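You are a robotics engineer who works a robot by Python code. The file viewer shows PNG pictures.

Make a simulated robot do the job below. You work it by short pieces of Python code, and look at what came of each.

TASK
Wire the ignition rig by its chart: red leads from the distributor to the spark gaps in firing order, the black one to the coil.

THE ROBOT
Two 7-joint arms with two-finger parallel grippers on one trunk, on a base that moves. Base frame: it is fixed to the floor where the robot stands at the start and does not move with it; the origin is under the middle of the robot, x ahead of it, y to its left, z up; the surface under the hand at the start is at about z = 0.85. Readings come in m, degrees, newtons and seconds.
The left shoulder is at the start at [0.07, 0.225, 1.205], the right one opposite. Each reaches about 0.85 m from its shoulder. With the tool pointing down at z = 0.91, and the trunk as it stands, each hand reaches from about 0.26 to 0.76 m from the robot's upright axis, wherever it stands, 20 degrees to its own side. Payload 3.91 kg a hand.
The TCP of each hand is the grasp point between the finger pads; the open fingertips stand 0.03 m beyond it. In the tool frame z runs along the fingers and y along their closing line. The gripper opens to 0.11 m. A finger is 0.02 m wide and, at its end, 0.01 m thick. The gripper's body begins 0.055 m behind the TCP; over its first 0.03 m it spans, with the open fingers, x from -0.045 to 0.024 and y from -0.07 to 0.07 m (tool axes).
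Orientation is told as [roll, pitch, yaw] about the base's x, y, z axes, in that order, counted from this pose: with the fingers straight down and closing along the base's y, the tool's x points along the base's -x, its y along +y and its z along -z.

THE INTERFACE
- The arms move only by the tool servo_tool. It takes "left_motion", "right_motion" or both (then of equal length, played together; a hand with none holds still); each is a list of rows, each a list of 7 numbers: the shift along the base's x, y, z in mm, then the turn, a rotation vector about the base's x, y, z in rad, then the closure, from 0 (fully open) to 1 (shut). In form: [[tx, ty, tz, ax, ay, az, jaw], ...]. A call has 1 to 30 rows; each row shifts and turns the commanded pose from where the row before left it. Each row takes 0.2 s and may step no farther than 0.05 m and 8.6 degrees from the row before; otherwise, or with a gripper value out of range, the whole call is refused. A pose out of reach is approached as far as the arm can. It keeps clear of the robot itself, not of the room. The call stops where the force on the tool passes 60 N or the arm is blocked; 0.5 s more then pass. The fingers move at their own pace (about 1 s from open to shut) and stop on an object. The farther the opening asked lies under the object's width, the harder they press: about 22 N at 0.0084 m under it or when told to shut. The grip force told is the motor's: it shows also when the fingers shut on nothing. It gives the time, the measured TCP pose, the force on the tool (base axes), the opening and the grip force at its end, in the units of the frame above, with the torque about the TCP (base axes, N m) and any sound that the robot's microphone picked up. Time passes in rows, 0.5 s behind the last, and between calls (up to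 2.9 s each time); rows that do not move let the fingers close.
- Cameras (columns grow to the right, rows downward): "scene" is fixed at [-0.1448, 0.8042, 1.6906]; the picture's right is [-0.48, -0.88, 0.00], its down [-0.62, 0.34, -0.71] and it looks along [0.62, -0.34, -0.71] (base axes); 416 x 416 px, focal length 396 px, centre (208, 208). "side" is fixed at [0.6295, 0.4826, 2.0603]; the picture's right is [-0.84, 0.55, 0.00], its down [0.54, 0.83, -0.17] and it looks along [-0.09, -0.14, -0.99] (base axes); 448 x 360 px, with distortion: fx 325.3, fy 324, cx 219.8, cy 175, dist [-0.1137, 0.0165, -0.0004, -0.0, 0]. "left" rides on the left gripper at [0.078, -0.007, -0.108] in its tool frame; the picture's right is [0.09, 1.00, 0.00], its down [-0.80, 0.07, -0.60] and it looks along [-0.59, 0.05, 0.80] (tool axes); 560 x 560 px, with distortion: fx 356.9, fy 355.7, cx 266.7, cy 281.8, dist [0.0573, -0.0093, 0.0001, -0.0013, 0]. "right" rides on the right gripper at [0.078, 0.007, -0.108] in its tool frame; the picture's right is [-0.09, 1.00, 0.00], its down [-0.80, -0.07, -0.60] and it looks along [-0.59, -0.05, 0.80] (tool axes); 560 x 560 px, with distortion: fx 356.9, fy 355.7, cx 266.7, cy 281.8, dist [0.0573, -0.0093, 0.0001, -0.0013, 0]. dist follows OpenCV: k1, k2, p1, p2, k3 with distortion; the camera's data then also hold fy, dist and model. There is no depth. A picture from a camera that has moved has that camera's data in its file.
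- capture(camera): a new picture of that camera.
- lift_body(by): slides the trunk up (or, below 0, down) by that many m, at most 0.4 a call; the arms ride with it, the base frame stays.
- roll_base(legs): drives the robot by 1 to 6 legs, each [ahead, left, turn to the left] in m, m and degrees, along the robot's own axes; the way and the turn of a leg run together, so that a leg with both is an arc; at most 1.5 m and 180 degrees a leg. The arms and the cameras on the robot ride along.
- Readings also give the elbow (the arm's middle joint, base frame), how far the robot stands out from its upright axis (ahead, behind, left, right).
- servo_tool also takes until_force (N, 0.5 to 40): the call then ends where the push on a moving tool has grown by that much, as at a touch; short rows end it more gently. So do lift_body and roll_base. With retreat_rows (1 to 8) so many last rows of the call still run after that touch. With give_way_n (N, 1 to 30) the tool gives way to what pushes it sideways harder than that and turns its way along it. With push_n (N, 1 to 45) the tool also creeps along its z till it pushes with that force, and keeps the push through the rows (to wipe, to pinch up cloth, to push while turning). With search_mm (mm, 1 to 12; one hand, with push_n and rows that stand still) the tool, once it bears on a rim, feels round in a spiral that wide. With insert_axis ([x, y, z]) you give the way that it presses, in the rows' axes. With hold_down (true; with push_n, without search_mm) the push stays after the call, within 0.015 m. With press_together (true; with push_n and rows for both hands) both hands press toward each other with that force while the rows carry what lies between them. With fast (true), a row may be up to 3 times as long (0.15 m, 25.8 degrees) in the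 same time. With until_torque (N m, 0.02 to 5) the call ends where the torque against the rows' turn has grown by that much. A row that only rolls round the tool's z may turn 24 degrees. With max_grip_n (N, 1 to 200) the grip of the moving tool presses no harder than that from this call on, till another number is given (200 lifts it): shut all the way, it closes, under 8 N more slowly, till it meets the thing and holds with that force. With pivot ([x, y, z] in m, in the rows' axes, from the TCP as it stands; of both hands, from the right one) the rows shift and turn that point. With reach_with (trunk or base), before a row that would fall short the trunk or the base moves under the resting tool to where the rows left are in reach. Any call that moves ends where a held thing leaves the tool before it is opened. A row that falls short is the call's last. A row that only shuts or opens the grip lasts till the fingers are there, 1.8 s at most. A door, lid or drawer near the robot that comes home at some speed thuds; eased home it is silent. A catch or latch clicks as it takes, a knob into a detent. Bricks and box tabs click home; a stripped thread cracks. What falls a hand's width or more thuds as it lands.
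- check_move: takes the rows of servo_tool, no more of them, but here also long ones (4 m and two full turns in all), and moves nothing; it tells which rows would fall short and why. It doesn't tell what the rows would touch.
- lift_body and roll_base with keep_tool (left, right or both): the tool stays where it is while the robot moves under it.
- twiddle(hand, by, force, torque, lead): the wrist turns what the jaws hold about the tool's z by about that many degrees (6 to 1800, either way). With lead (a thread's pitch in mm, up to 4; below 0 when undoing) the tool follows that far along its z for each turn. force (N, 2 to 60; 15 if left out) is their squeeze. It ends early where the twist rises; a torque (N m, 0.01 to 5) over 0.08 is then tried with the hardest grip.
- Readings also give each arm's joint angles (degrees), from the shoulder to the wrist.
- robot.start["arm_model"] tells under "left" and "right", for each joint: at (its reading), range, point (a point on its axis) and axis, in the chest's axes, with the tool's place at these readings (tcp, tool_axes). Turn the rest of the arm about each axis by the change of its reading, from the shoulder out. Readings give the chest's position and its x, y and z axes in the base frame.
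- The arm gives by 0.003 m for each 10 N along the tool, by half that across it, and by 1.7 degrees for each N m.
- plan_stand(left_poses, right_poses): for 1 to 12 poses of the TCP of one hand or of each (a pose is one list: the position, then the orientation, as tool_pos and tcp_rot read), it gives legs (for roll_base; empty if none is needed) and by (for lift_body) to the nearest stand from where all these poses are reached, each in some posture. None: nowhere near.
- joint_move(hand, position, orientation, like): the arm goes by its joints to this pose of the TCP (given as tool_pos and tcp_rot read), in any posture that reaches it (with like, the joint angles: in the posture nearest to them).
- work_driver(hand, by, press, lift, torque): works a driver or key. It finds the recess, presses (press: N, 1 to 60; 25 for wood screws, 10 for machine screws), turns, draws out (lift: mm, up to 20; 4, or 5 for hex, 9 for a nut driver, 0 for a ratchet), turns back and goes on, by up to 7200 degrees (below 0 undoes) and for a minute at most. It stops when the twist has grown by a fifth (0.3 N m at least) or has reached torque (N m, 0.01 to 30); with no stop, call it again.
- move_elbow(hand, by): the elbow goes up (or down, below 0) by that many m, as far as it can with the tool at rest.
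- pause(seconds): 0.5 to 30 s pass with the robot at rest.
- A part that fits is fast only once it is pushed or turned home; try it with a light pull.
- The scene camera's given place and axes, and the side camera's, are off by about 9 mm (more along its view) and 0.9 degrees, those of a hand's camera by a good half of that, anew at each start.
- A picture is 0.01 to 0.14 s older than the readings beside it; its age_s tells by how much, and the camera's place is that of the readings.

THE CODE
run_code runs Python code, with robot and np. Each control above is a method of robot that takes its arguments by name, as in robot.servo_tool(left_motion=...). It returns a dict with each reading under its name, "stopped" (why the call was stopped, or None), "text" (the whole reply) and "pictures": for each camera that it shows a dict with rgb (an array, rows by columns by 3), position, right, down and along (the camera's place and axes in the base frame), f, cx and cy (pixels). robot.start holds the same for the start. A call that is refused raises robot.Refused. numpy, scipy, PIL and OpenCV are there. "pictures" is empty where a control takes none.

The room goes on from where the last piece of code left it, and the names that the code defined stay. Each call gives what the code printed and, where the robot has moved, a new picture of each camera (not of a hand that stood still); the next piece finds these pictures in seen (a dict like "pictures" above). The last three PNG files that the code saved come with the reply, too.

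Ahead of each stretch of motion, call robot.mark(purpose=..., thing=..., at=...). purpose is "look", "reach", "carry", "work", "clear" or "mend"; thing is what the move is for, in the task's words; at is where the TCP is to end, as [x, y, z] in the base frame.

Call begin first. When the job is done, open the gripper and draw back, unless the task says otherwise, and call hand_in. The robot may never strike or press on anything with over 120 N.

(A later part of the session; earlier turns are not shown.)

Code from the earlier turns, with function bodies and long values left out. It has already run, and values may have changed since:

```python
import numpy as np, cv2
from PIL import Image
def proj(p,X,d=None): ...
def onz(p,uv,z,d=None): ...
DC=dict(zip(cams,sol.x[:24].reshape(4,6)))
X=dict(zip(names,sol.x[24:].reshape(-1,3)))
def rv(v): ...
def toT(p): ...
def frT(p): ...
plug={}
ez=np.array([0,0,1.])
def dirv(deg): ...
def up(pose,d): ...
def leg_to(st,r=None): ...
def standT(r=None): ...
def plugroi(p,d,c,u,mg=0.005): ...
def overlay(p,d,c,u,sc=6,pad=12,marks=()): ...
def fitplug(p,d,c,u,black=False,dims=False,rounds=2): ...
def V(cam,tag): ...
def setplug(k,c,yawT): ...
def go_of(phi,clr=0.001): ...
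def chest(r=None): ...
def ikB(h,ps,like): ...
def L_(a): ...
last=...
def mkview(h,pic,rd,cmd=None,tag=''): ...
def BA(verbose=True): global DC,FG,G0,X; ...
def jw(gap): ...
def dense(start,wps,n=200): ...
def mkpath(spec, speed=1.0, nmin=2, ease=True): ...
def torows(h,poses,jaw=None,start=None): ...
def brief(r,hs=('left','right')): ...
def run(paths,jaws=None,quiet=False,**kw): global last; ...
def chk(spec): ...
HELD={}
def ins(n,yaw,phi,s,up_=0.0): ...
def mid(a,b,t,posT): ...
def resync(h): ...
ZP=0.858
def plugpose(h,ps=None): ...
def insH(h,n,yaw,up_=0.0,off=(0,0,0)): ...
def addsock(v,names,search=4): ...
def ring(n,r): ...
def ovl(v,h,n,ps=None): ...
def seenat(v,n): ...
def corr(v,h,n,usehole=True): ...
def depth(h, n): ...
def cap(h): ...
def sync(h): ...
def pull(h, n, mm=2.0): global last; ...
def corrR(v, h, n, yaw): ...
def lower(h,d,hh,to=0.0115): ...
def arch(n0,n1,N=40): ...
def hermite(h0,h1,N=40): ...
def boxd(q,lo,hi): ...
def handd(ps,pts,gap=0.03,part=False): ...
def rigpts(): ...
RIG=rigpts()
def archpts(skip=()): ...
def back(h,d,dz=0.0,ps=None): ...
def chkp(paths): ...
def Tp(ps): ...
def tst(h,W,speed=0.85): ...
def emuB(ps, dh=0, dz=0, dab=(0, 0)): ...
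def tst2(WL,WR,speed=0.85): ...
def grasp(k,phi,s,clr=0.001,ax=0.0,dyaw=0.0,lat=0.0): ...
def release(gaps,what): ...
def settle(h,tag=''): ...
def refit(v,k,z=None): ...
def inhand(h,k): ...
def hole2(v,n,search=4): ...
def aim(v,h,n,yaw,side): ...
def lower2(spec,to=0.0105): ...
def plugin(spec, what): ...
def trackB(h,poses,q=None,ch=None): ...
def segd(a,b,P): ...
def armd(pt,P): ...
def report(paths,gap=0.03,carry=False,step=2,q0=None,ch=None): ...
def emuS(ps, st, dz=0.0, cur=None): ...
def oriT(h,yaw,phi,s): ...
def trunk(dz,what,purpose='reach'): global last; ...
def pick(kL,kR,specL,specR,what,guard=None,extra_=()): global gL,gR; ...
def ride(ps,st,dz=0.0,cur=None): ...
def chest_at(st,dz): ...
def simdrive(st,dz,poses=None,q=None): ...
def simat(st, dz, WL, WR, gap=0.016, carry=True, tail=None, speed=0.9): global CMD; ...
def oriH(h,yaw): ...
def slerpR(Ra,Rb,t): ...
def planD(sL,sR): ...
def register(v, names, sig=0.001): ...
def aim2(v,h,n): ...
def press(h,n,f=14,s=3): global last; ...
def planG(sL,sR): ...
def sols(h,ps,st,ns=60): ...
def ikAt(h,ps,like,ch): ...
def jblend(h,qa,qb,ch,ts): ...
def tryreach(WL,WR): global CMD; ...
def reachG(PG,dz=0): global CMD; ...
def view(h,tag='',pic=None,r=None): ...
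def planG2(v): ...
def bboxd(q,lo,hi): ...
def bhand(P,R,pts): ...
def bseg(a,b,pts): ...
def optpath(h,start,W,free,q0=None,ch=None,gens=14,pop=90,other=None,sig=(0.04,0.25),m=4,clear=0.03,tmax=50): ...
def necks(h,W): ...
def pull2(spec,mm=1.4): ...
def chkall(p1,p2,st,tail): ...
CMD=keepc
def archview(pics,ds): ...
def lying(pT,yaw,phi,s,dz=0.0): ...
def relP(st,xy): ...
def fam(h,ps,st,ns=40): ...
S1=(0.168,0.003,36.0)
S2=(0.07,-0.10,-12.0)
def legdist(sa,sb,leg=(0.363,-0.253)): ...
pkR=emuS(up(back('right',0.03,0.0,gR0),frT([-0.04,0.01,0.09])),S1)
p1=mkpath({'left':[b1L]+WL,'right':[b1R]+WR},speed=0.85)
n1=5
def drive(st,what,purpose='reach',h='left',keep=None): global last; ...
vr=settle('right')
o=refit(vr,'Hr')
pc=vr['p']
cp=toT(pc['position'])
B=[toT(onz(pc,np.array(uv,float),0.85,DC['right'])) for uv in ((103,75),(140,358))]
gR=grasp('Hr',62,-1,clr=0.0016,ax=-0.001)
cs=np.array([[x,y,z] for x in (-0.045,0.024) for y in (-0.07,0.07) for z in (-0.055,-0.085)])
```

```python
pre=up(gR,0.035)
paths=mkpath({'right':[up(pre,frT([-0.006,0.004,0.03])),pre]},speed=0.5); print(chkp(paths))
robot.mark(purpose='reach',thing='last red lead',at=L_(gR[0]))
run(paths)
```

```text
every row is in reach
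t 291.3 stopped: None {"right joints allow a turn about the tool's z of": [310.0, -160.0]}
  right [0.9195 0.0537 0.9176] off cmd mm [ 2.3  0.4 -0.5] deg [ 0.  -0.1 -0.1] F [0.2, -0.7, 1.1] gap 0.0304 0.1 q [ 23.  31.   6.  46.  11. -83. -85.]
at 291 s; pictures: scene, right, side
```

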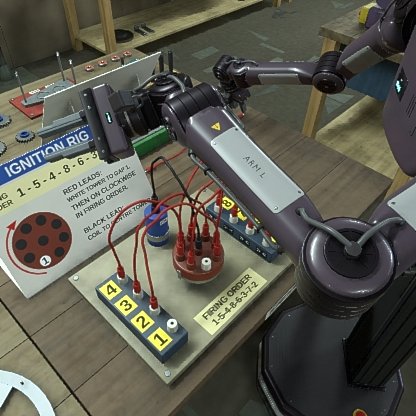

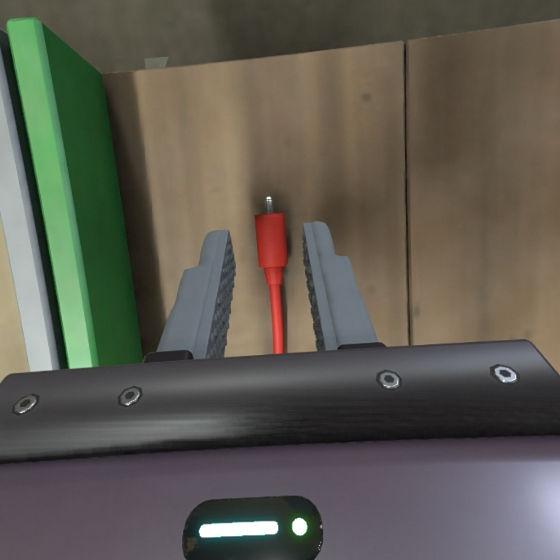

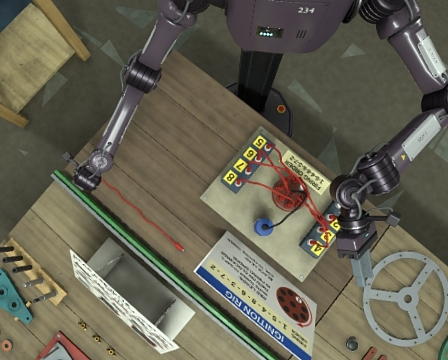

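```python
vr=settle('right'); Image.fromarray(refit(vr,'Hr')).save('a.png')
gR=grasp('Hr',62,-1,clr=0.0016,ax=-0.001); print('move',np.round(toT(gR[0]-CMD['right'][0])*1000,1))
paths=mkpath({'right':[up(gR,0.018),gR]},speed=0.3); t=chkp(paths); print(t)
if 'every row' in t and np.linalg.norm((gR[0]-CMD['right'][0])[:2])<0.008:
    robot.mark(purpose='reach',thing='last red lead',at=L_(gR[0]))
    run(paths)
    if not last['stopped'] and np.abs(last['right_wrist_force']).max()<4: run({'right':[CMD['right']]},{'right':1.0})
```

```text
Hr [ 0.891 -0.242  0.858] shift [ 0.6 -0.8  0. ] yaw -90.4 was -89.9 0.005
move [ -0.4  -0.6 -35.1]
every row is in reach
t 292.9 stopped: None {"right joints allow a turn about the tool's z of": [290.0, -140.0]}
  right [0.918  0.0527 0.8836] off cmd mm [-0.2 -0.1  0.5] deg [-0.1  0.2 -0.2] F [-0.1, 0.8, -0.3] gap 0.0304 0.0 q [ 28.  30.   4.  35.  10. -76. -83.]
t 293.7 stopped: None {'left_mean force': [-0.19, 0.02, 0.1], 'right_mean force': [0.13, -0.05, 0.36], "right joints allow a turn about the tool's z of": [290.0, -140.0]}
  right [0.9184 0.0529 0.8839] off cmd mm [0.2 0.1 0.8] deg [-0.1  0.2 -0.2] F [0.6, 0.3, 0.4] gap 0.0145 22.1 q [ 28.  30.   4.  34.  10. -76. -83.]
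at 294 s; pictures: scene, right, side, a.png
```

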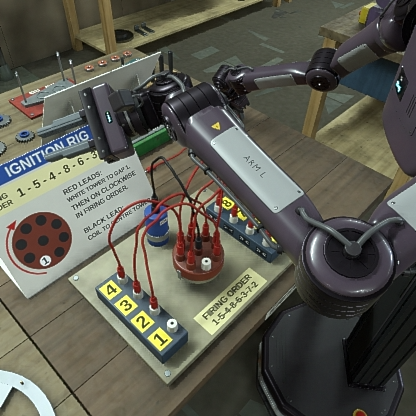

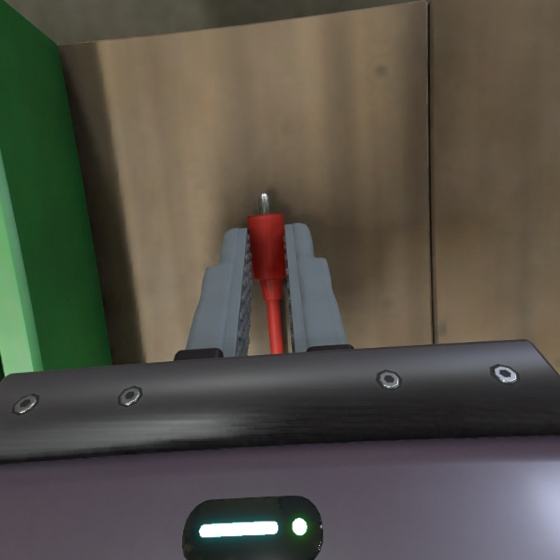

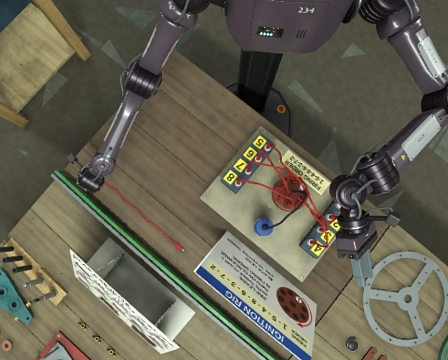

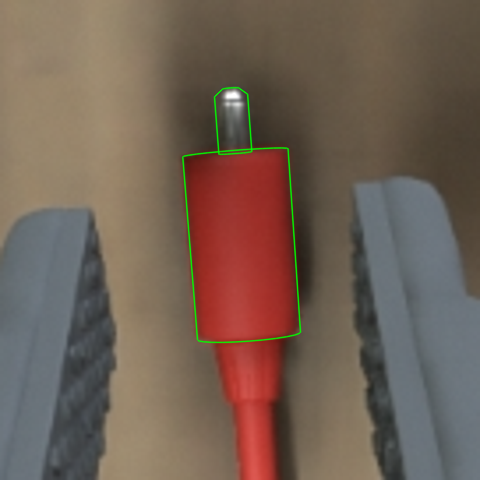

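```python
Image.fromarray(inhand('right','Hr')).save('a.png')
def holdH(h,xy,z,yaw,pitch):
    ct,ut=HELD[h]; u=frT(dirv(yaw))*np.cos(np.radians(pitch))-ez*np.sin(np.radians(pitch))
    wt=np.array([0,0,1.])-ut*ut[2]; wt/=np.linalg.norm(wt); w=-frT(dirv(yaw))*np.sin(np.radians(pitch))-ez*np.cos(np.radians(pitch))
    R=np.array([u,w,np.cross(u,w)]).T@np.array([ut,wt,np.cross(ut,wt)])
    return frT([xy[0],xy[1],z])-R@ct,R
def arcst(sa,sb,n=8):
    th=np.radians(sb[2]-sa[2]); d=np.array([sb[0]-sa[0],sb[1]-sa[1],0]); v=rv(ez*(-th/2))@d/np.sinc(th/2/np.pi); o=[]
    for t in np.arange(1,n+1)/n:
        p=np.array([sa[0],sa[1],0.])+rv(ez*th*t/2)@v*t*np.sinc(th*t/2/np.pi); o.append((p[0],p[1],sa[2]+np.degrees(th)*t))
    return o
c1=standT()
for xy,yaw,pt in (((0.40,-0.31),-110,20),((0.42,-0.33),-100,15),((0.44,-0.31),-110,25)):
    hd_=holdH('right',xy,0.89,yaw,pt)
    W=[holdH('right',(0.883,-0.243),0.874,-91,2),holdH('right',(0.66,-0.275),0.885,(yaw-90)/2,pt/2),hd_]
    pa=mkpath({'right':W},speed=0.7); kp=[emuS(hd_,s) for s in arcst(c1,S2)]
    print(xy,yaw,len(pa['right']),chkp({'right':pa['right']+kp}))
    Q,PT,E=trackB('right',pa['right']+kp); print(np.round(Q[::3]).astype(int),np.round(Q[-1]),E.max())
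```

```text
right in hand [-0.0003 -0.0002  0.0288] [ 0.8836 -0.0079  0.4681] 0.0155
(0.4, -0.31) -110 19 every row is in reach
[[  23   30    8   44   10  -80  -84]
 [   1   23   23   73   12  -89  -86]
 [ -14   15   29   92   14  -92  -87]
 [ -25    3   36  106   14  -91  -89]
 [ -32  -14   44  117   13  -86  -96]
 [ -24  -21   49  117   82  -84 -170]
 [ -32  -21   49  118   82  -93 -168]
 [ -37  -17   13  124   74  -77 -145]
 [ -17   24  -32  113   65  -96  -97]] [ -0.  17. -45. 102.  51. -99. -88.] 0.06050748101583935
(0.42, -0.33) -100 19 every row is in reach
[[ 23  30   8  43  10 -80 -84]
 [  1  24  21  73  12 -89 -86]
 [-14  17  26  91  13 -91 -87]
 [-27   7  31 105  14 -90 -89]
 [-36  -8  38 116  12 -84 -94]
 [-41 -21  57 121 -38 -75 -63]
 [-53 -21  57 122 -52 -63 -46]
 [-47   0  25 125 -36 -81 -44]
 [-22  12  -4 114 -34 -95 -38]] [ -4.  10. -21. 100. -33. -99. -37.] 1.1361394132737562e-05
(0.44, -0.31) -110 18 right hand would fall short: row 14, 15, 16, 17, 18, 19, 20, 21 (row 14: the arm would meet the robot's body; short by 0.017 m and 1.0 degrees; another posture of the arm reaches the last pose; with reach_with the robot looks for a place from which the rows are in reach)
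[[  23   30    8   43   10  -80  -84]
 [   2   23   24   73   11  -89  -87]
 [ -13   13   32   91   12  -92  -88]
 [ -22    0   40  106   12  -91  -92]
 [ -24  -18   53  116    9  -86 -102]
 [ -19  -21   57  116   76  -90 -170]
 [ -24  -21   45  119   82  -90 -170]
 [ -29    2    0  117   76  -89 -133]
 [  -7   12  -29  103   58  -96 -103]] [  1.   8. -35.  96.  53. -96. -99.] 0.03432532711989139
at 294 s; pictures: scene, side, a.png
```

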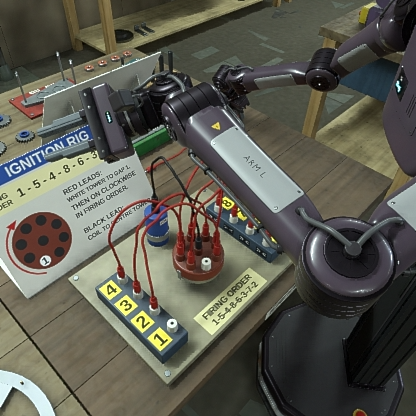

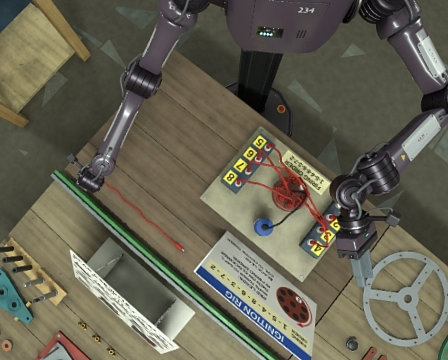

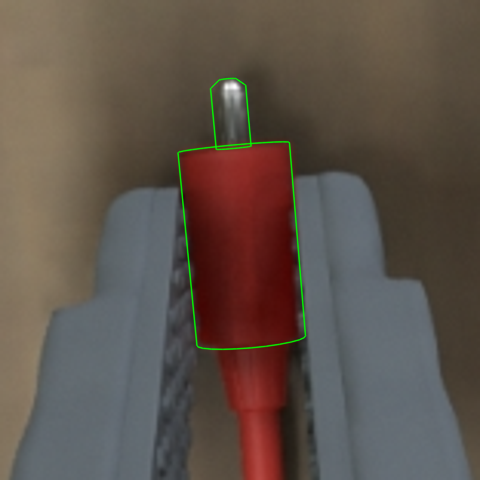

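```python
S2=(0.11,-0.085,-14.0); print(legdist(c1,S2))
for xy,yaw,pt in (((0.48,-0.35),-105,12),((0.45,-0.37),-105,10),((0.45,-0.37),-115,10)):
    hd_=holdH('right',xy,0.885,yaw,pt)
    W=[holdH('right',(0.883,-0.243),0.874,-91,2),holdH('right',(0.68,-0.29),0.882,(yaw-90)/2,pt/2),hd_]
    pa=mkpath({'right':W},speed=0.7); kp=[emuS(hd_,s) for s in arcst(c1,S2)]
    print(xy,yaw,len(pa['right']),chkp({'right':pa['right']+kp}))
    Q,PT,E=trackB('right',pa['right']+kp); print(np.round(Q[9::2]).astype(int),np.round(Q[-1]),E.max())
```

```text
(np.float64(0.298), np.float64(0.161))
(0.48, -0.35) -105 17 every row is in reach
[[-26   8  33 103  14 -90 -88]
 [-32  -1  39 109  14 -87 -92]
 [-34 -12  47 115  11 -83 -97]
 [-34 -21  61 117 -21 -79 -79]
 [-39 -14  50 119 -29 -80 -64]
 [-37   2  25 118 -24 -87 -53]
 [-24  13   4 111 -23 -94 -46]
 [ -6  14 -15 101 -24 -98 -43]] [  2.  11. -24.  94. -24. -99. -42.] 0.0005744669206419065
(0.45, -0.37) -105 18 every row is in reach
[[-27   9  32 103  16 -90 -87]
 [-34   0  37 109  15 -87 -90]
 [-37 -10  44 114  13 -82 -95]
 [-37 -21  57 117 -10 -78 -87]
 [-40 -21  64 117 -37 -73 -64]
 [-46  -6  37 120 -27 -80 -56]
 [-38  10  16 118 -23 -89 -48]
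 [-21  17  -4 110 -23 -95 -44]
 [ -2  15 -23  99 -24 -99 -41]] [ -2.  15. -23.  99. -24. -99. -41.] 0.00025646139623243167
(0.45, -0.37) -115 18 every row is in reach
[[ -26   10   31  101   18  -92  -85]
 [ -32    2   36  108   19  -90  -87]
 [ -36   -8   43  113   18  -86  -92]
 [ -34  -20   54  116   14  -82  -99]
 [ -15  -21   65  111   72  -76 -166]
 [ -34   -1   20  113   82  -85 -140]
 [ -30   25  -10  112   69  -96 -104]
 [ -11   29  -30  106   54 -101  -87]
 [   6   21  -44   95   42 -103  -79]] [   6.   21.  -44.   95.   42. -103.  -79.] 0.007122426183526705
at 294 s; pictures: scene, side
```

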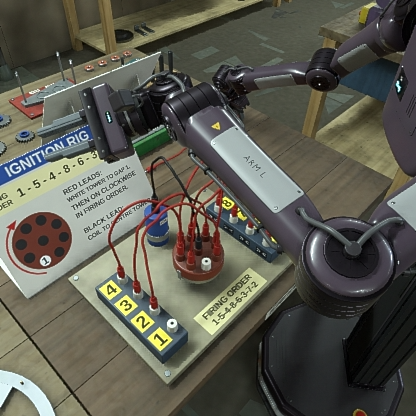

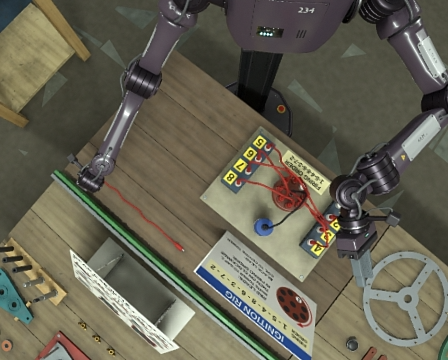

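```python
S2=(0.125,-0.06,-10.0); print(legdist(c1,S2))
xy=relP(c1,(0.32,-0.30)); hd_=holdH('right',xy,0.885,-72,15); print(xy)
W=[holdH('right',(0.884,-0.242),0.874,-90,2),holdH('right',(0.73,-0.185),0.882,-85,9),hd_]
pa=mkpath({'right':W},speed=0.6); t=chkp(pa); print(len(pa['right']),t); e=report(pa,0.016)
print('after ride',np.round(toT(ride(hd_,S2)[0]),3))
if 'every row' in t:
    robot.mark(purpose='carry',thing='last red lead, drawn within reach of the left hand',at=L_(hd_[0]))
    run(pa); print(last['right_elbow'])
```

```text
(np.float64(0.305), np.float64(0.161))
[ 0.5964 -0.0447]
17 every row is in reach
right arch [420, 394, 360, 329, 300, 268, 227, 186, 163] rig min 25
right arm  [102, 140, 174, 211, 251, 259, 228, 186, 162] ikerr 0 q4max 113 end [-24.  16.  -7. 113.  13. -93. -73.]
after ride [ 0.391 -0.406  0.913]
t 298.3 stopped: None {"right joints allow a turn about the tool's z of": [70.0, -160.0]}
  right [0.5779 0.1432 0.9117] off cmd mm [-0.5  0.2 -1.5] deg [-0.3 -0.4  0.1] F [-0.2, -0.1, 0.5] gap 0.0144 22.3 q [-23.  17.  -8. 112.  17. -93. -75.]
[0.3887, -0.138, 1.1373]
at 298 s; pictures: scene, right, side
```

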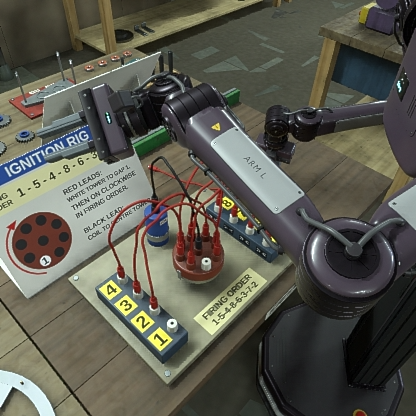

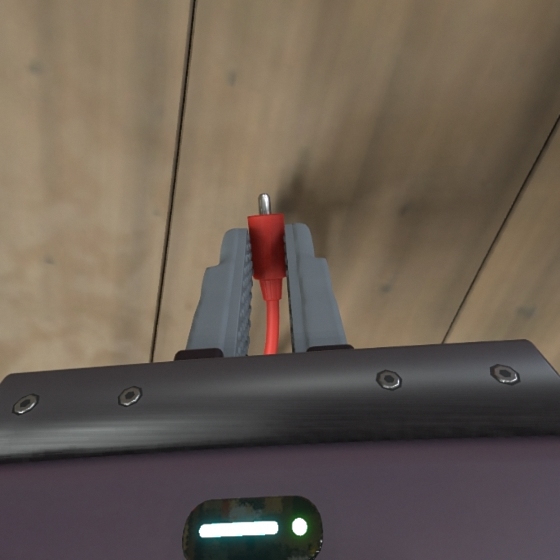

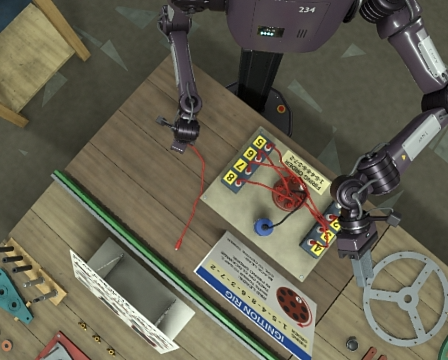

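```python
simdrive(S2,0)
drive(S2,'last red lead, drawn within reach of the left hand',purpose='carry',h='right')
```

```text
drive left [106, 98, 95, 146, 181, 233, 308] [147, 133, 148, 153, 141, 118, 115]
drive right [137, 208, 280, 340, 390, 430, 481] [160, 224, 289, 350, 406, 453, 495]
stand [ 0.1309 -0.0607 -9.822   1.412 ]
t 301.0 stopped: None {}
  left [0.8141 0.2741 1.3106] off cmd mm [-5.   2.7  0.6] deg [-0.2  0.  -0.2] F [0.0, 0.5, 0.9] gap 0.0305 0.1 q [ 71.  41. -69.  96. -22. -73. -44.]
  right [ 0.4942 -0.2654  0.9119] off cmd mm [-7.8  0.5 -1.3] deg [-0.5  0.1 -0.1] F [-0.3, -0.6, -0.4] gap 0.0145 22.1 q [-23.  17.  -8. 112.  17. -93. -75.]
at 301 s; pictures: scene, right, left, side
```

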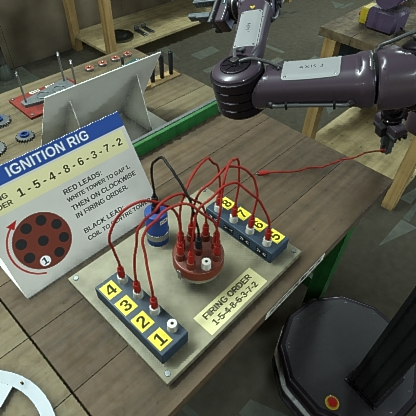

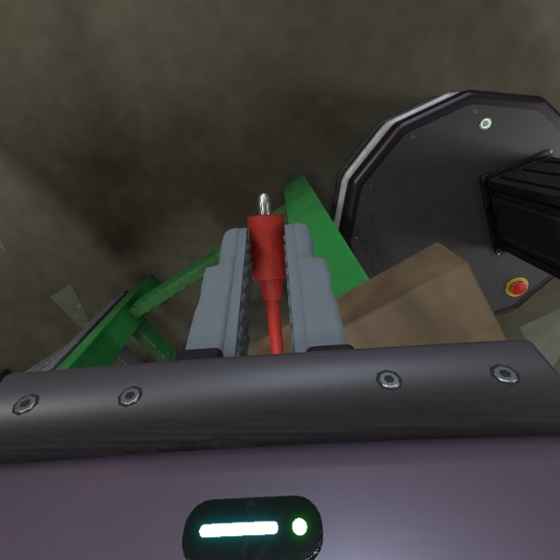

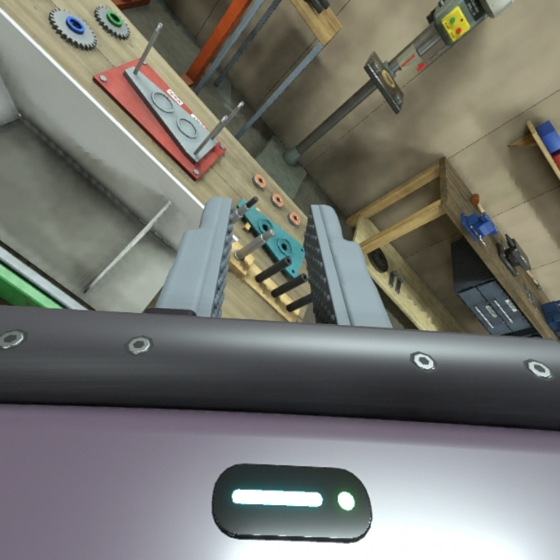

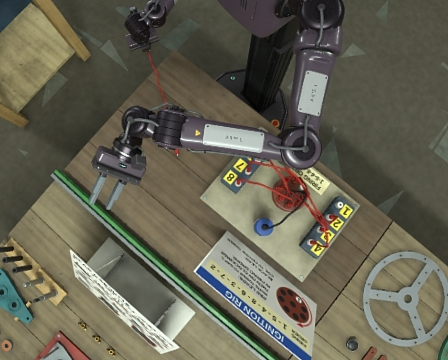

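```python
vr=settle('right'); vl=settle('left')
a=np.array(Image.fromarray(seen['scene']['rgb']).crop((240,150,300,195)).resize((720,540),Image.BICUBIC)); b=np.array(Image.fromarray(seen['side']['rgb']).crop((150,125,210,170)).resize((720,540),Image.BICUBIC))
Image.fromarray(np.hstack([a,b])).save('a.png')
for n in ('g5','g8','T0','g1'): print(n,proj(seen['scene'],X[n][None],DC['scene']),proj(seen['side'],X[n][None],DC['side']))
print(toT(onz(seen['scene'],np.array([263.,172.5]),ZP,DC['scene'])),toT(onz(seen['side'],np.array([177.,152]),ZP,DC['side'])))
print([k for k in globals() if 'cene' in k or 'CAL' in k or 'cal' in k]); print(DC.keys())
```

```text
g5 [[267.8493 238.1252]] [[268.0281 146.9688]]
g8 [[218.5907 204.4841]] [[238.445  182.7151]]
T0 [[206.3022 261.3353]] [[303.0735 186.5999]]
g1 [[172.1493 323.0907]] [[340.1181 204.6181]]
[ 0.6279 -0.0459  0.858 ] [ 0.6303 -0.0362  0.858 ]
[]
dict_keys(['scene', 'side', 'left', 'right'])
at 301 s; pictures: a.png
```

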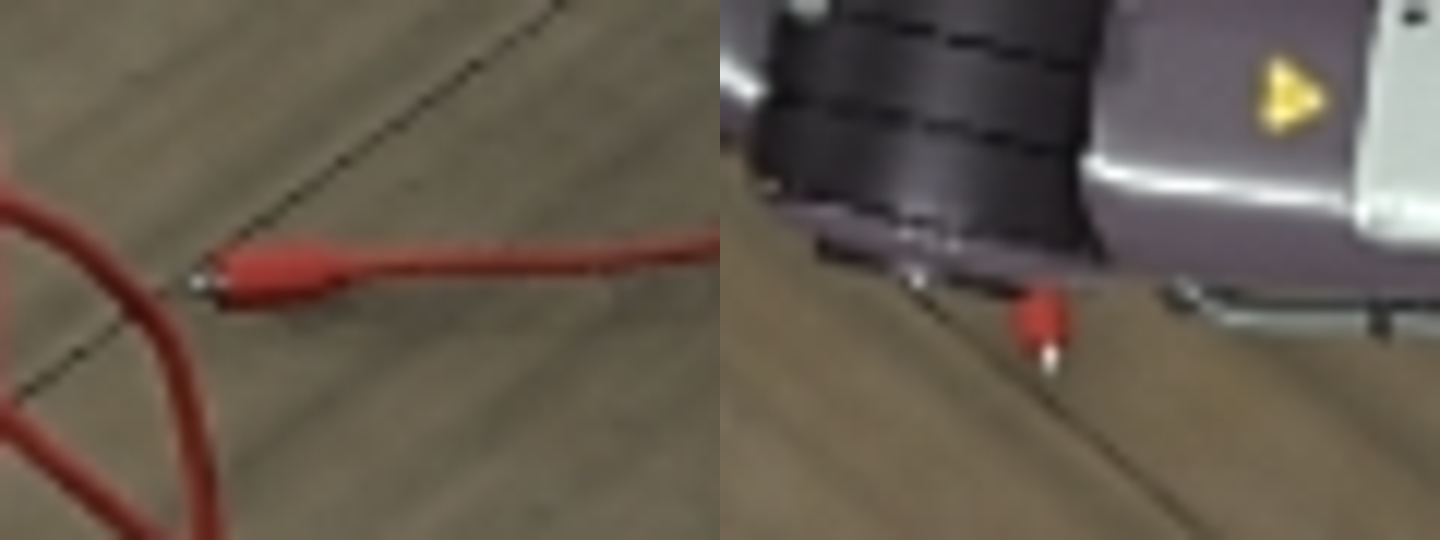

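```python
tp=onz(seen['scene'],np.array([256.2,173.2]),ZP,DC['scene']); nk=onz(seen['scene'],np.array([268.7,171.7]),ZP,DC['scene']); u=(tp-nk)/np.linalg.norm(tp-nk)
c1_=onz(seen['scene'],np.array([261.8,172.4]),ZP,DC['scene']); c2_=onz(seen['side'],np.array([176.5,153.0]),ZP,DC['side'])-u*0.014
print(toT(c1_),toT(c2_),np.degrees(np.arctan2(*toT(u)[1::-1])))
plug['Hl']=((c1_+c2_)/2,u)
gL=grasp('Hl',65,-1); preL=up(gL,0.06)
m1=mid(CMD['left'],preL,0.55,(0.74,-0.045,1.10))
pa=mkpath({'left':[m1,up(preL,frT([0.012,0,0.04])),preL]},speed=0.85); print(len(pa['left']),chkp({'left':pa['left']+[gL]})); e=report({'left':pa['left']+[gL]},0.03)
Q,PT,E=trackB('left',pa['left']+[gL]); print(np.round(Q[::2]).astype(int)); print(np.round([toT(p[3]) for p in PT[::2]],3))
```

```text
[ 0.631  -0.0435  0.858 ] [ 0.6265 -0.0466  0.858 ] 55.49983203761087
15 every row is in reach
left arch [299, 280, 260, 245, 238, 230, 220, 214] rig min 183
left arm  [87, 48, 24, 17, 33, 49, 44, 41] ikerr 0 q4max 97 end [ 24.  10. -50.  71. -24. -88. -46.]
[[  68   40  -67   97  -24  -74  -43]
 [  60   35  -62   96  -28  -81  -42]
 [  51   29  -56   95  -31  -87  -42]
 [  42   23  -51   93  -32  -92  -44]
 [  34   16  -45   90  -32  -98  -48]
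 [  26    9  -38   88  -31 -104  -53]
 [  21    7  -38   85  -28 -103  -53]
 [  21    9  -43   82  -26  -98  -50]]
[[0.497 0.287 1.329]
 [0.492 0.264 1.289]
 [0.478 0.239 1.247]
 [0.456 0.215 1.21 ]
 [0.426 0.188 1.176]
 [0.391 0.159 1.15 ]
 [0.366 0.155 1.137]
 [0.366 0.163 1.137]]
at 301 s; pictures: scene, side
```

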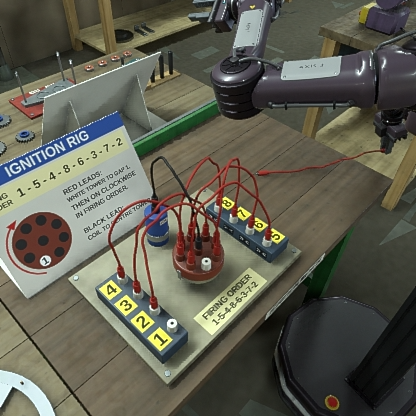

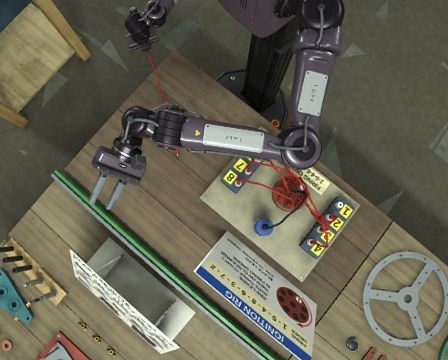

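```python
preL=up(back('left',0.02,0,gL),0.045)
for t_,p_ in ((0.4,(0.76,-0.14,1.14)),(0.3,(0.76,-0.10,1.10)),(0.25,(0.74,-0.13,1.10)),(0.5,(0.76,-0.15,1.10))):
    m1=mid(CMD['left'],preL,t_,p_)
    pa=mkpath({'left':[m1,up(preL,frT([0.012,-0.01,0.03])),preL]},speed=0.85); print(t_,p_,len(pa['left']),chkp({'left':pa['left']+[gL]})); e=report({'left':pa['left']+[gL]},0.03)
m1=mid(CMD['left'],preL,0.5,(0.74,-0.08,1.10))
WL=optpath('left',CMD['left'],[mid(CMD['left'],preL,0.2,(0.79,-0.08,1.2)),mid(CMD['left'],preL,0.6,(0.72,-0.10,1.05)),preL,gL],[0,1],gens=16,clear=0.065,tmax=25)
pa=mkpath({'left':WL[:-1]},speed=0.85); print(len(pa['left']),chkp({'left':pa['left']+[gL]})); e=report({'left':pa['left']+[gL]},0.03)
```

```text
0.4 (0.76, -0.14, 1.14) 17 every row is in reach
left arch [325, 338, 349, 346, 318, 288, 258, 229, 214] rig min 183
left arm  [100, 84, 76, 70, 61, 58, 60, 46, 41] ikerr 0 q4max 96 end [ 24.  10. -50.  71. -20. -89. -50.]
0.3 (0.76, -0.1, 1.1) 17 every row is in reach
left arch [308, 303, 302, 294, 280, 269, 254, 230, 214] rig min 183
left arm  [110, 95, 74, 51, 34, 36, 53, 45, 41] ikerr 0 q4max 96 end [ 23.  10. -51.  71. -18. -89. -52.]
0.25 (0.74, -0.13, 1.1) 18 every row is in reach
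left arch [313, 311, 315, 318, 311, 294, 279, 260, 230, 214] rig min 183
left arm  [114, 107, 96, 82, 60, 39, 39, 54, 44, 41] ikerr 0 q4max 97 end [ 23.  10. -51.  71. -15. -89. -54.]
0.5 (0.76, -0.15, 1.1) 17 every row is in reach
left arch [322, 335, 347, 353, 336, 300, 262, 229, 214] rig min 183
left arm  [99, 82, 76, 80, 78, 67, 64, 47, 41] ikerr 0 q4max 96 end [ 24.  10. -50.  71. -23. -88. -47.]
left cost 1.029 err,margin,clear [ 0.     12.3886  0.0549] gens 16 20 s
[array([ 0.876, -0.074,  1.184]), array([ 0.78 , -0.141,  1.041]), array([ 0.617, -0.062,  0.946]), array([ 0.622, -0.055,  0.883])]
18 every row is in reach
left arch [313, 309, 312, 325, 332, 324, 295, 266, 231, 214] rig min 177
left arm  [113, 100, 86, 77, 78, 82, 74, 68, 71, 49] ikerr 0 q4max 95 end [ 31.   8. -52.  63. -58. -84. -14.]
at 301 s; pictures: scene, side
```

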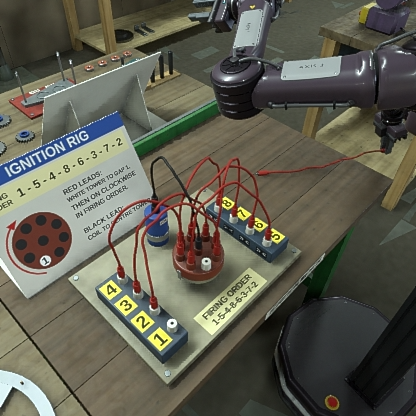

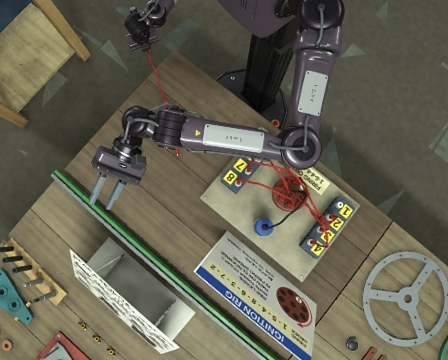

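```python
m1=mid(CMD['left'],preL,0.5,(0.76,-0.15,1.10))
pa=mkpath({'left':[m1,up(preL,frT([0.012,-0.01,0.03])),preL]},speed=0.85)
robot.mark(purpose='reach',thing='last red lead, other plug',at=L_(gL[0]))
run({'left':pa['left'][:9]}); print(np.round(toT(last['left_elbow']),3))
Q,PT,E=trackB('left',pa['left'][9:]); cl=[armd(p,np.r_[archpts(),RIG]) for p in PT]; print(np.round(cl,3))
if not last['stopped'] and min(cl)>0.03:
    run({'left':pa['left'][9:]}); print(np.round(toT(last['left_elbow']),3))
```

```text
t 304.0 stopped: None {"left joints allow a turn about the tool's z of": [220.0, -240.0]}
  left [0.7748 0.0865 1.1059] off cmd mm [ 2.8 -0.8  0.2] deg [0.1 0.  0.1] F [0.4, 1.0, 0.3] gap 0.0305 0.0 q [ 52.   6. -63.  71. -23. -90. -44.]
[0.478 0.119 1.236]
[0.078 0.074 0.068 0.066 0.064 0.055 0.047 0.045]
t 306.0 stopped: None {"left joints allow a turn about the tool's z of": [160.0, -30.0]}
  left [0.6087 0.1279 0.9464] off cmd mm [ 1.6 -0.4  0.6] deg [0.2 0.2 0. ] F [-0.1, 0.1, 0.4] gap 0.0305 0.2 q [ 21.   8. -42.  81. -28. -99. -49.]
[0.362 0.155 1.139]
at 306 s; pictures: scene, left, side
```

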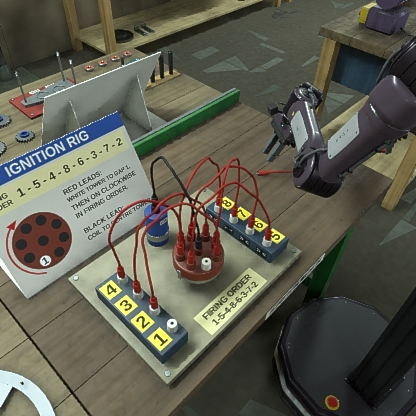

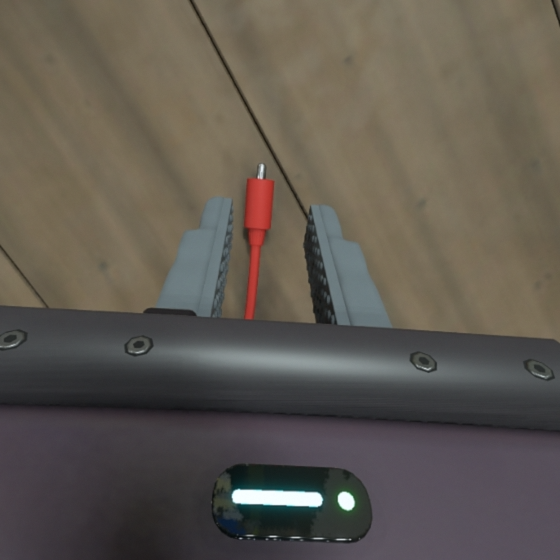

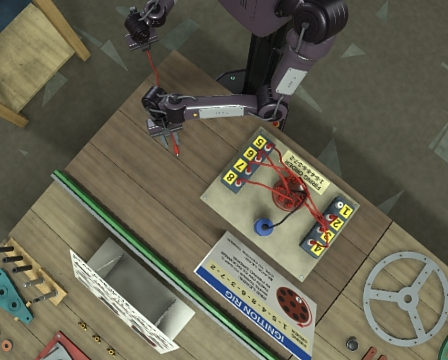

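```python
vl=settle('left'); Image.fromarray(refit(vl,'Hl')).save('a.png')
AP=archpts()
for psi in (-20,-15,-10,-5,0,5):
    print('T0 psi',psi,[ (int(handd(insH('right','T0',psi,u_),AP,g_)*1000)) for g_ in (0.0145,0.023) for u_ in (0,0.012,0.04)],'plugs',{n:int(handd(insH('right','T0',psi),np.array([X[n]+ez*z for z in (0,0.007,0.014,0.021,0.028)]),0.0145)*1000-8) for n in ('T7','T1','C')})
for psi in (-50,-40,-30,-20,-10):
    print('g1 psi',psi,[int(handd(ins('g1',psi,65,-1,u_),AP,0.026)*1000) for u_ in (0,0.04)],int(handd(ins('g1',psi,65,-1),RIG,0.026)*1000))
for st in [(a,b,hd) for a in (-0.11,-0.05) for b in (0.27,0.33) for hd in (-10,0,8)]:
    q,mg,cl,pts=fam('right',insH('right','T0',-5),st+(1.41,)); q2,mg2,cl2,pts2=fam('left',ins('g1',-35,65,-1),st+(1.41,))
    print(st,*((round(mg.max()),np.round(q[mg.argmax()])) if len(q) else ('none',)),*((round(mg2.max()),np.round(q2[mg2.argmax()])) if len(q2) else ('none',)))
```

```text
Hl [ 0.6254 -0.0434  0.858 ] shift [-3.3  1.7  0. ] yaw 55.0 was 55.5 0.005
T0 psi -20 [17, 16, 15, 13, 12, 11] plugs {'T7': 8, 'T1': 8, 'C': 31}
T0 psi -15 [16, 16, 15, 12, 12, 11] plugs {'T7': 8, 'T1': 9, 'C': 31}
T0 psi -10 [16, 16, 15, 12, 12, 11] plugs {'T7': 8, 'T1': 10, 'C': 30}
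T0 psi -5 [16, 16, 15, 12, 12, 11] plugs {'T7': 8, 'T1': 11, 'C': 29}
T0 psi 0 [14, 14, 13, 12, 11, 11] plugs {'T7': 6, 'T1': 12, 'C': 27}
T0 psi 5 [12, 12, 11, 9, 9, 9] plugs {'T7': 4, 'T1': 13, 'C': 26}
g1 psi -50 [35, 35] 6
g1 psi -40 [38, 38] 5
g1 psi -30 [42, 42] 4
g1 psi -20 [46, 46] 4
g1 psi -10 [48, 48] 4
(-0.11, 0.27, -10) 4 [  49.  -19. -109.   50.   19.  -66.   87.] 53 [ -1.  73. -56.  91.  25.  14.  63.]
(-0.11, 0.27, 0) 16 [  57.   -7. -110.   63.    1.  -75.  111.] 57 [ 29.  66. -81.  87.  18.  13.  62.]
(-0.11, 0.27, 8) 25 [  52.    2. -107.   68.   31.  -78.   84.] 62 [  8.  45. -33.  82. -21.  12.  33.]
(-0.11, 0.33, -10) 16 [  48.   -7. -106.   63.   32.  -65.   73.] 49 [ 26.  72. -89.  95.  32.   4.  65.]
(-0.11, 0.33, 0) 27 [  57.    4. -111.   74.   17.  -76.   97.] 54 [-10.  34.  -9.  90. -28.   3.  22.]
(-0.11, 0.33, 8) 36 [  55.   13. -111.   80.   33.  -79.   86.] 58 [  3.  35. -26.  85. -25.   3.  25.]
(-0.05, 0.27, -10) 7 [  48.  -16. -115.   62.   32.  -75.   81.] 47 [-10.  78. -58.  97.  35.  13.  62.]
(-0.05, 0.27, 0) 17 [  56.   -6. -114.   73.    9.  -84.  108.] 49 [ 30.  72. -93.  95.  29.  11.  62.]
(-0.05, 0.27, 8) 24 [  59.    1. -108.   78.  -26.  -88.  140.] 53 [-11.  39. -11.  91. -31.   9.  22.]
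(-0.05, 0.33, -10) 18 [  55.   -5. -118.   75.   29.  -78.   87.] 43 [ 22.  75. -94. 101.  41.   2.  62.]
(-0.05, 0.33, 0) 26 [  63.    3. -115.   84.  -16.  -85.  133.] 45 [ 27.  67. -89.  99.  27.   4.  57.]
(-0.05, 0.33, 8) 26 [  61.   12. -120.   89.   22.  -89.  105.] 49 [-13.  30. -10.  95. -32.   0.  16.]
at 306 s; pictures: a.png
```

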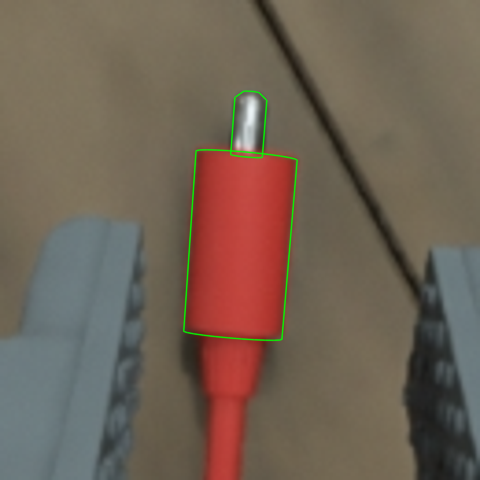

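```python
gL=grasp('Hl',65,-1,clr=0.0012,ax=-0.001)
paths=mkpath({'left':[up(gL,0.02),gL]},speed=0.3); t=chkp(paths); print(t); report(paths,0.03,step=3)
if 'every row' in t:
    robot.mark(purpose='reach',thing='last red lead, other plug',at=L_(gL[0]))
    run(paths)
    if not last['stopped'] and np.abs(last['left_wrist_force']).max()<4: run({'left':[CMD['left']]},{'left':1.0})
```

```text
every row is in reach
left arch [223, 213, 212] rig min 182
left arm  [45, 39, 40] ikerr 0 q4max 81 end [ 23.  10. -50.  72. -25. -89. -46.]
t 307.7 stopped: None {"left joints allow a turn about the tool's z of": [230.0, -210.0]}
  left [0.6047 0.1383 0.8836] off cmd mm [-0.7  2.4  0.7] deg [ 0.  -0.2  0. ] F [0.6, -0.7, -0.6] gap 0.0305 0.0 q [ 24.  10. -50.  71. -26. -88. -45.]
t 308.7 stopped: None {'left_mean force': [0.09, 0.02, 0.19], 'right_mean force': [-0.24, 0.38, -0.24], "left joints allow a turn about the tool's z of": [230.0, -210.0]}
  left [0.6049 0.1383 0.8839] off cmd mm [-0.5  2.4  1. ] deg [ 0.  -0.2  0. ] F [0.3, -0.4, 0.0] gap 0.0145 22.5 q [ 24.  10. -50.  71. -26. -88. -45.]
at 309 s; pictures: scene, left, side
```

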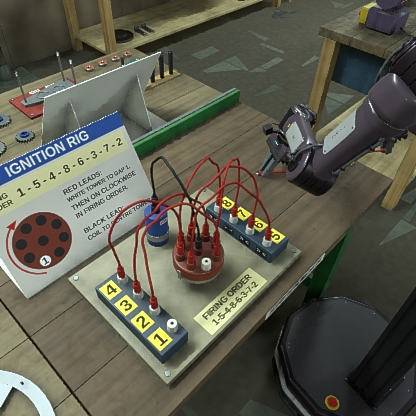

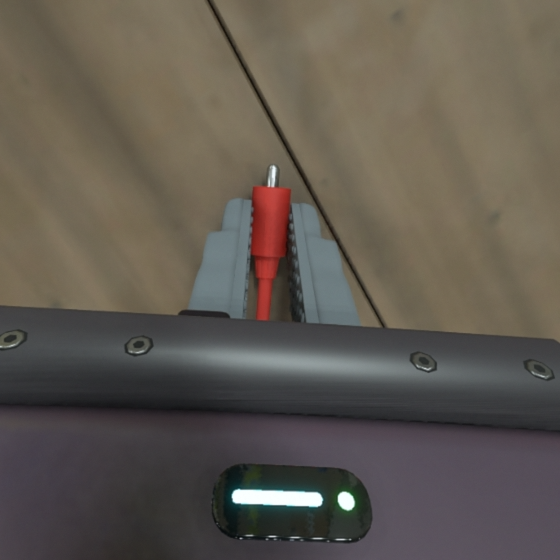

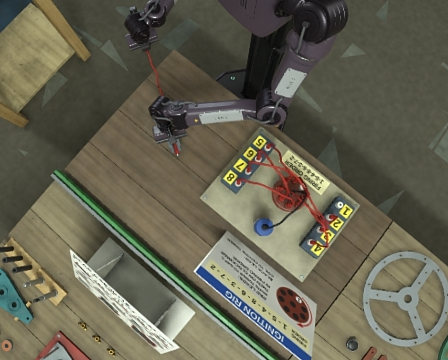

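```python
Image.fromarray(inhand('left','Hl')).save('a.png')
c2=standT(); ch=chest()
CL=holdH('left',relP(c2,(0.455,0.05)),0.99,180-35+c2[2],90); CR=holdH('right',relP(c2,(0.46,-0.125)),1.02,180+5+c2[2],90)
print(np.round(toT(CL[1][:,2]),2),np.round(toT(CR[1][:,2]),2),np.round(toT(plugpose('left',CL)[0]),3),np.round(toT(plugpose('right',CR)[0]),3))
print(np.round(toT(plugpose('left')[0]),3),np.round(toT(plugpose('right')[0]),3),np.round(toT(plugpose('right')[1]),2))
print(sols('left',CL,c2)); print(sols('right',CR,c2))
k1L=holdH('left',(0.622,-0.052),0.878,55,5); k1R=holdH('right',(0.41,-0.385),0.905,-120,22)
WL0=[k1L,holdH('left',(0.61,-0.08),0.92,65,35),holdH('left',(0.60,-0.09),0.96,95,68),CL]
WR0=[k1R,holdH('right',(0.46,-0.335),0.945,-135,45),holdH('right',(0.52,-0.29),0.99,-160,72),CR]
pa=mkpath({'left':WL0,'right':WR0},speed=0.85); print(len(pa['left']),chkp(pa)); e=report(pa,0.016,carry=True)
for h in pa: print(np.round(trackB(h,pa[h])[0][::2]).astype(int))
```

```text
left in hand [ 0.0009 -0.      0.0286] [ 0.9055 -0.0194  0.4238] 0.0141
[ 0.64 -0.64 -0.42] [ 0.88 -0.07 -0.47] [ 0.588 -0.089  0.99 ] [ 0.563 -0.262  1.02 ]
[ 0.625 -0.042  0.858] [ 0.387 -0.408  0.884] [-0.46 -0.85 -0.25]
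[[-24.    20.   -18.   113.   -14.   -17.     9.     0.16   0.26   1.14]
 [-10.    40.   -41.   113.     5.   -16.    25.     0.24   0.33   1.17]
 [ 13.    51.   -71.   112.    21.   -19.    38.     0.32   0.36   1.22]
 [ 35.    53.   -98.   112.    31.   -22.    48.     0.38   0.35   1.25]]
[[-29.    14.   -26.   121.    25.   -27.    -2.     0.02  -0.33   1.15]
 [ -4.    41.   -58.   120.    49.   -36.    20.     0.12  -0.48   1.17]
 [ 29.    49.   -97.   118.    64.   -47.    34.     0.22  -0.52   1.22]]
22 right hand would fall short: row 8, 9, 10, 11, 12, 13, 14, 15, 16, 17, 18, 19, 20, 21 (row 8: the arm would meet the robot's body; short by 0.006 m and 2.0 degrees; another posture of the arm reaches the last pose; with reach_with the robot looks for a place from which the rows are in reach)
left arch [211, 202, 190, 166, 142, 127, 104, 81, 81, 99, 113] rig min 105
left arm  [50, 87, 130, 144, 176, 143, 112, 86, 73, 78, 112] ikerr 202 q4max 119 end [  -3.  -21.   -4.  119.   82. -104. -123.]
right arch [519, 506, 496, 482, 470, 457, 444, 430, 417, 404, 396] rig min 373
right arm  [493, 480, 437, 407, 395, 394, 392, 392, 436, 421, 405] ikerr 145 q4max 133 end [-37. -10. -12. 122.   7. -24. -17.]
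cable [292, 301, 309, 313, 314, 314, 312, 310, 308, 304, 301] 
span  [344, 302, 273, 248, 230, 216, 204, 194, 185, 179, 177]
[[  22   10  -47   74  -27  -90  -47]
 [  16    4  -30   79  -32  -93  -53]
 [  11   -5  -13   82  -35  -95  -61]
 [   9  -15    2   84  -36  -97  -68]
 [   6  -21    4   90    3  -97 -101]
 [  12  -21    0   84   70 -101 -155]
 [  12  -21    4   86   82 -108 -161]
 [   9  -21    7   93   82 -113 -157]
 [   6  -21    7   99   82 -113 -150]
 [   3  -21    6  107   82 -113 -141]
 [  -1  -21   -1  117   82 -108 -128]]
[[ -23   14   -6  113   17  -94  -77]
 [ -21    0    1  116   17  -95  -85]
 [ -19  -10    7  118   19  -95  -91]
 [ -17  -21   12  120   24  -93  -97]
 [  -8  -21    7  116   81  -93 -141]
 [  -7  -21    7  119   82  -96 -135]
 [  -7  -21    5  121   82  -97 -127]
 [  -7  -21    0  124   82  -93 -118]
 [  -8  -21   -7  127   82  -86 -107]
 [ -37  -20    0  124  -14  -33  -19]
 [ -38  -13   -9  123    2  -25  -18]]
at 309 s; pictures: scene, side, a.png
```

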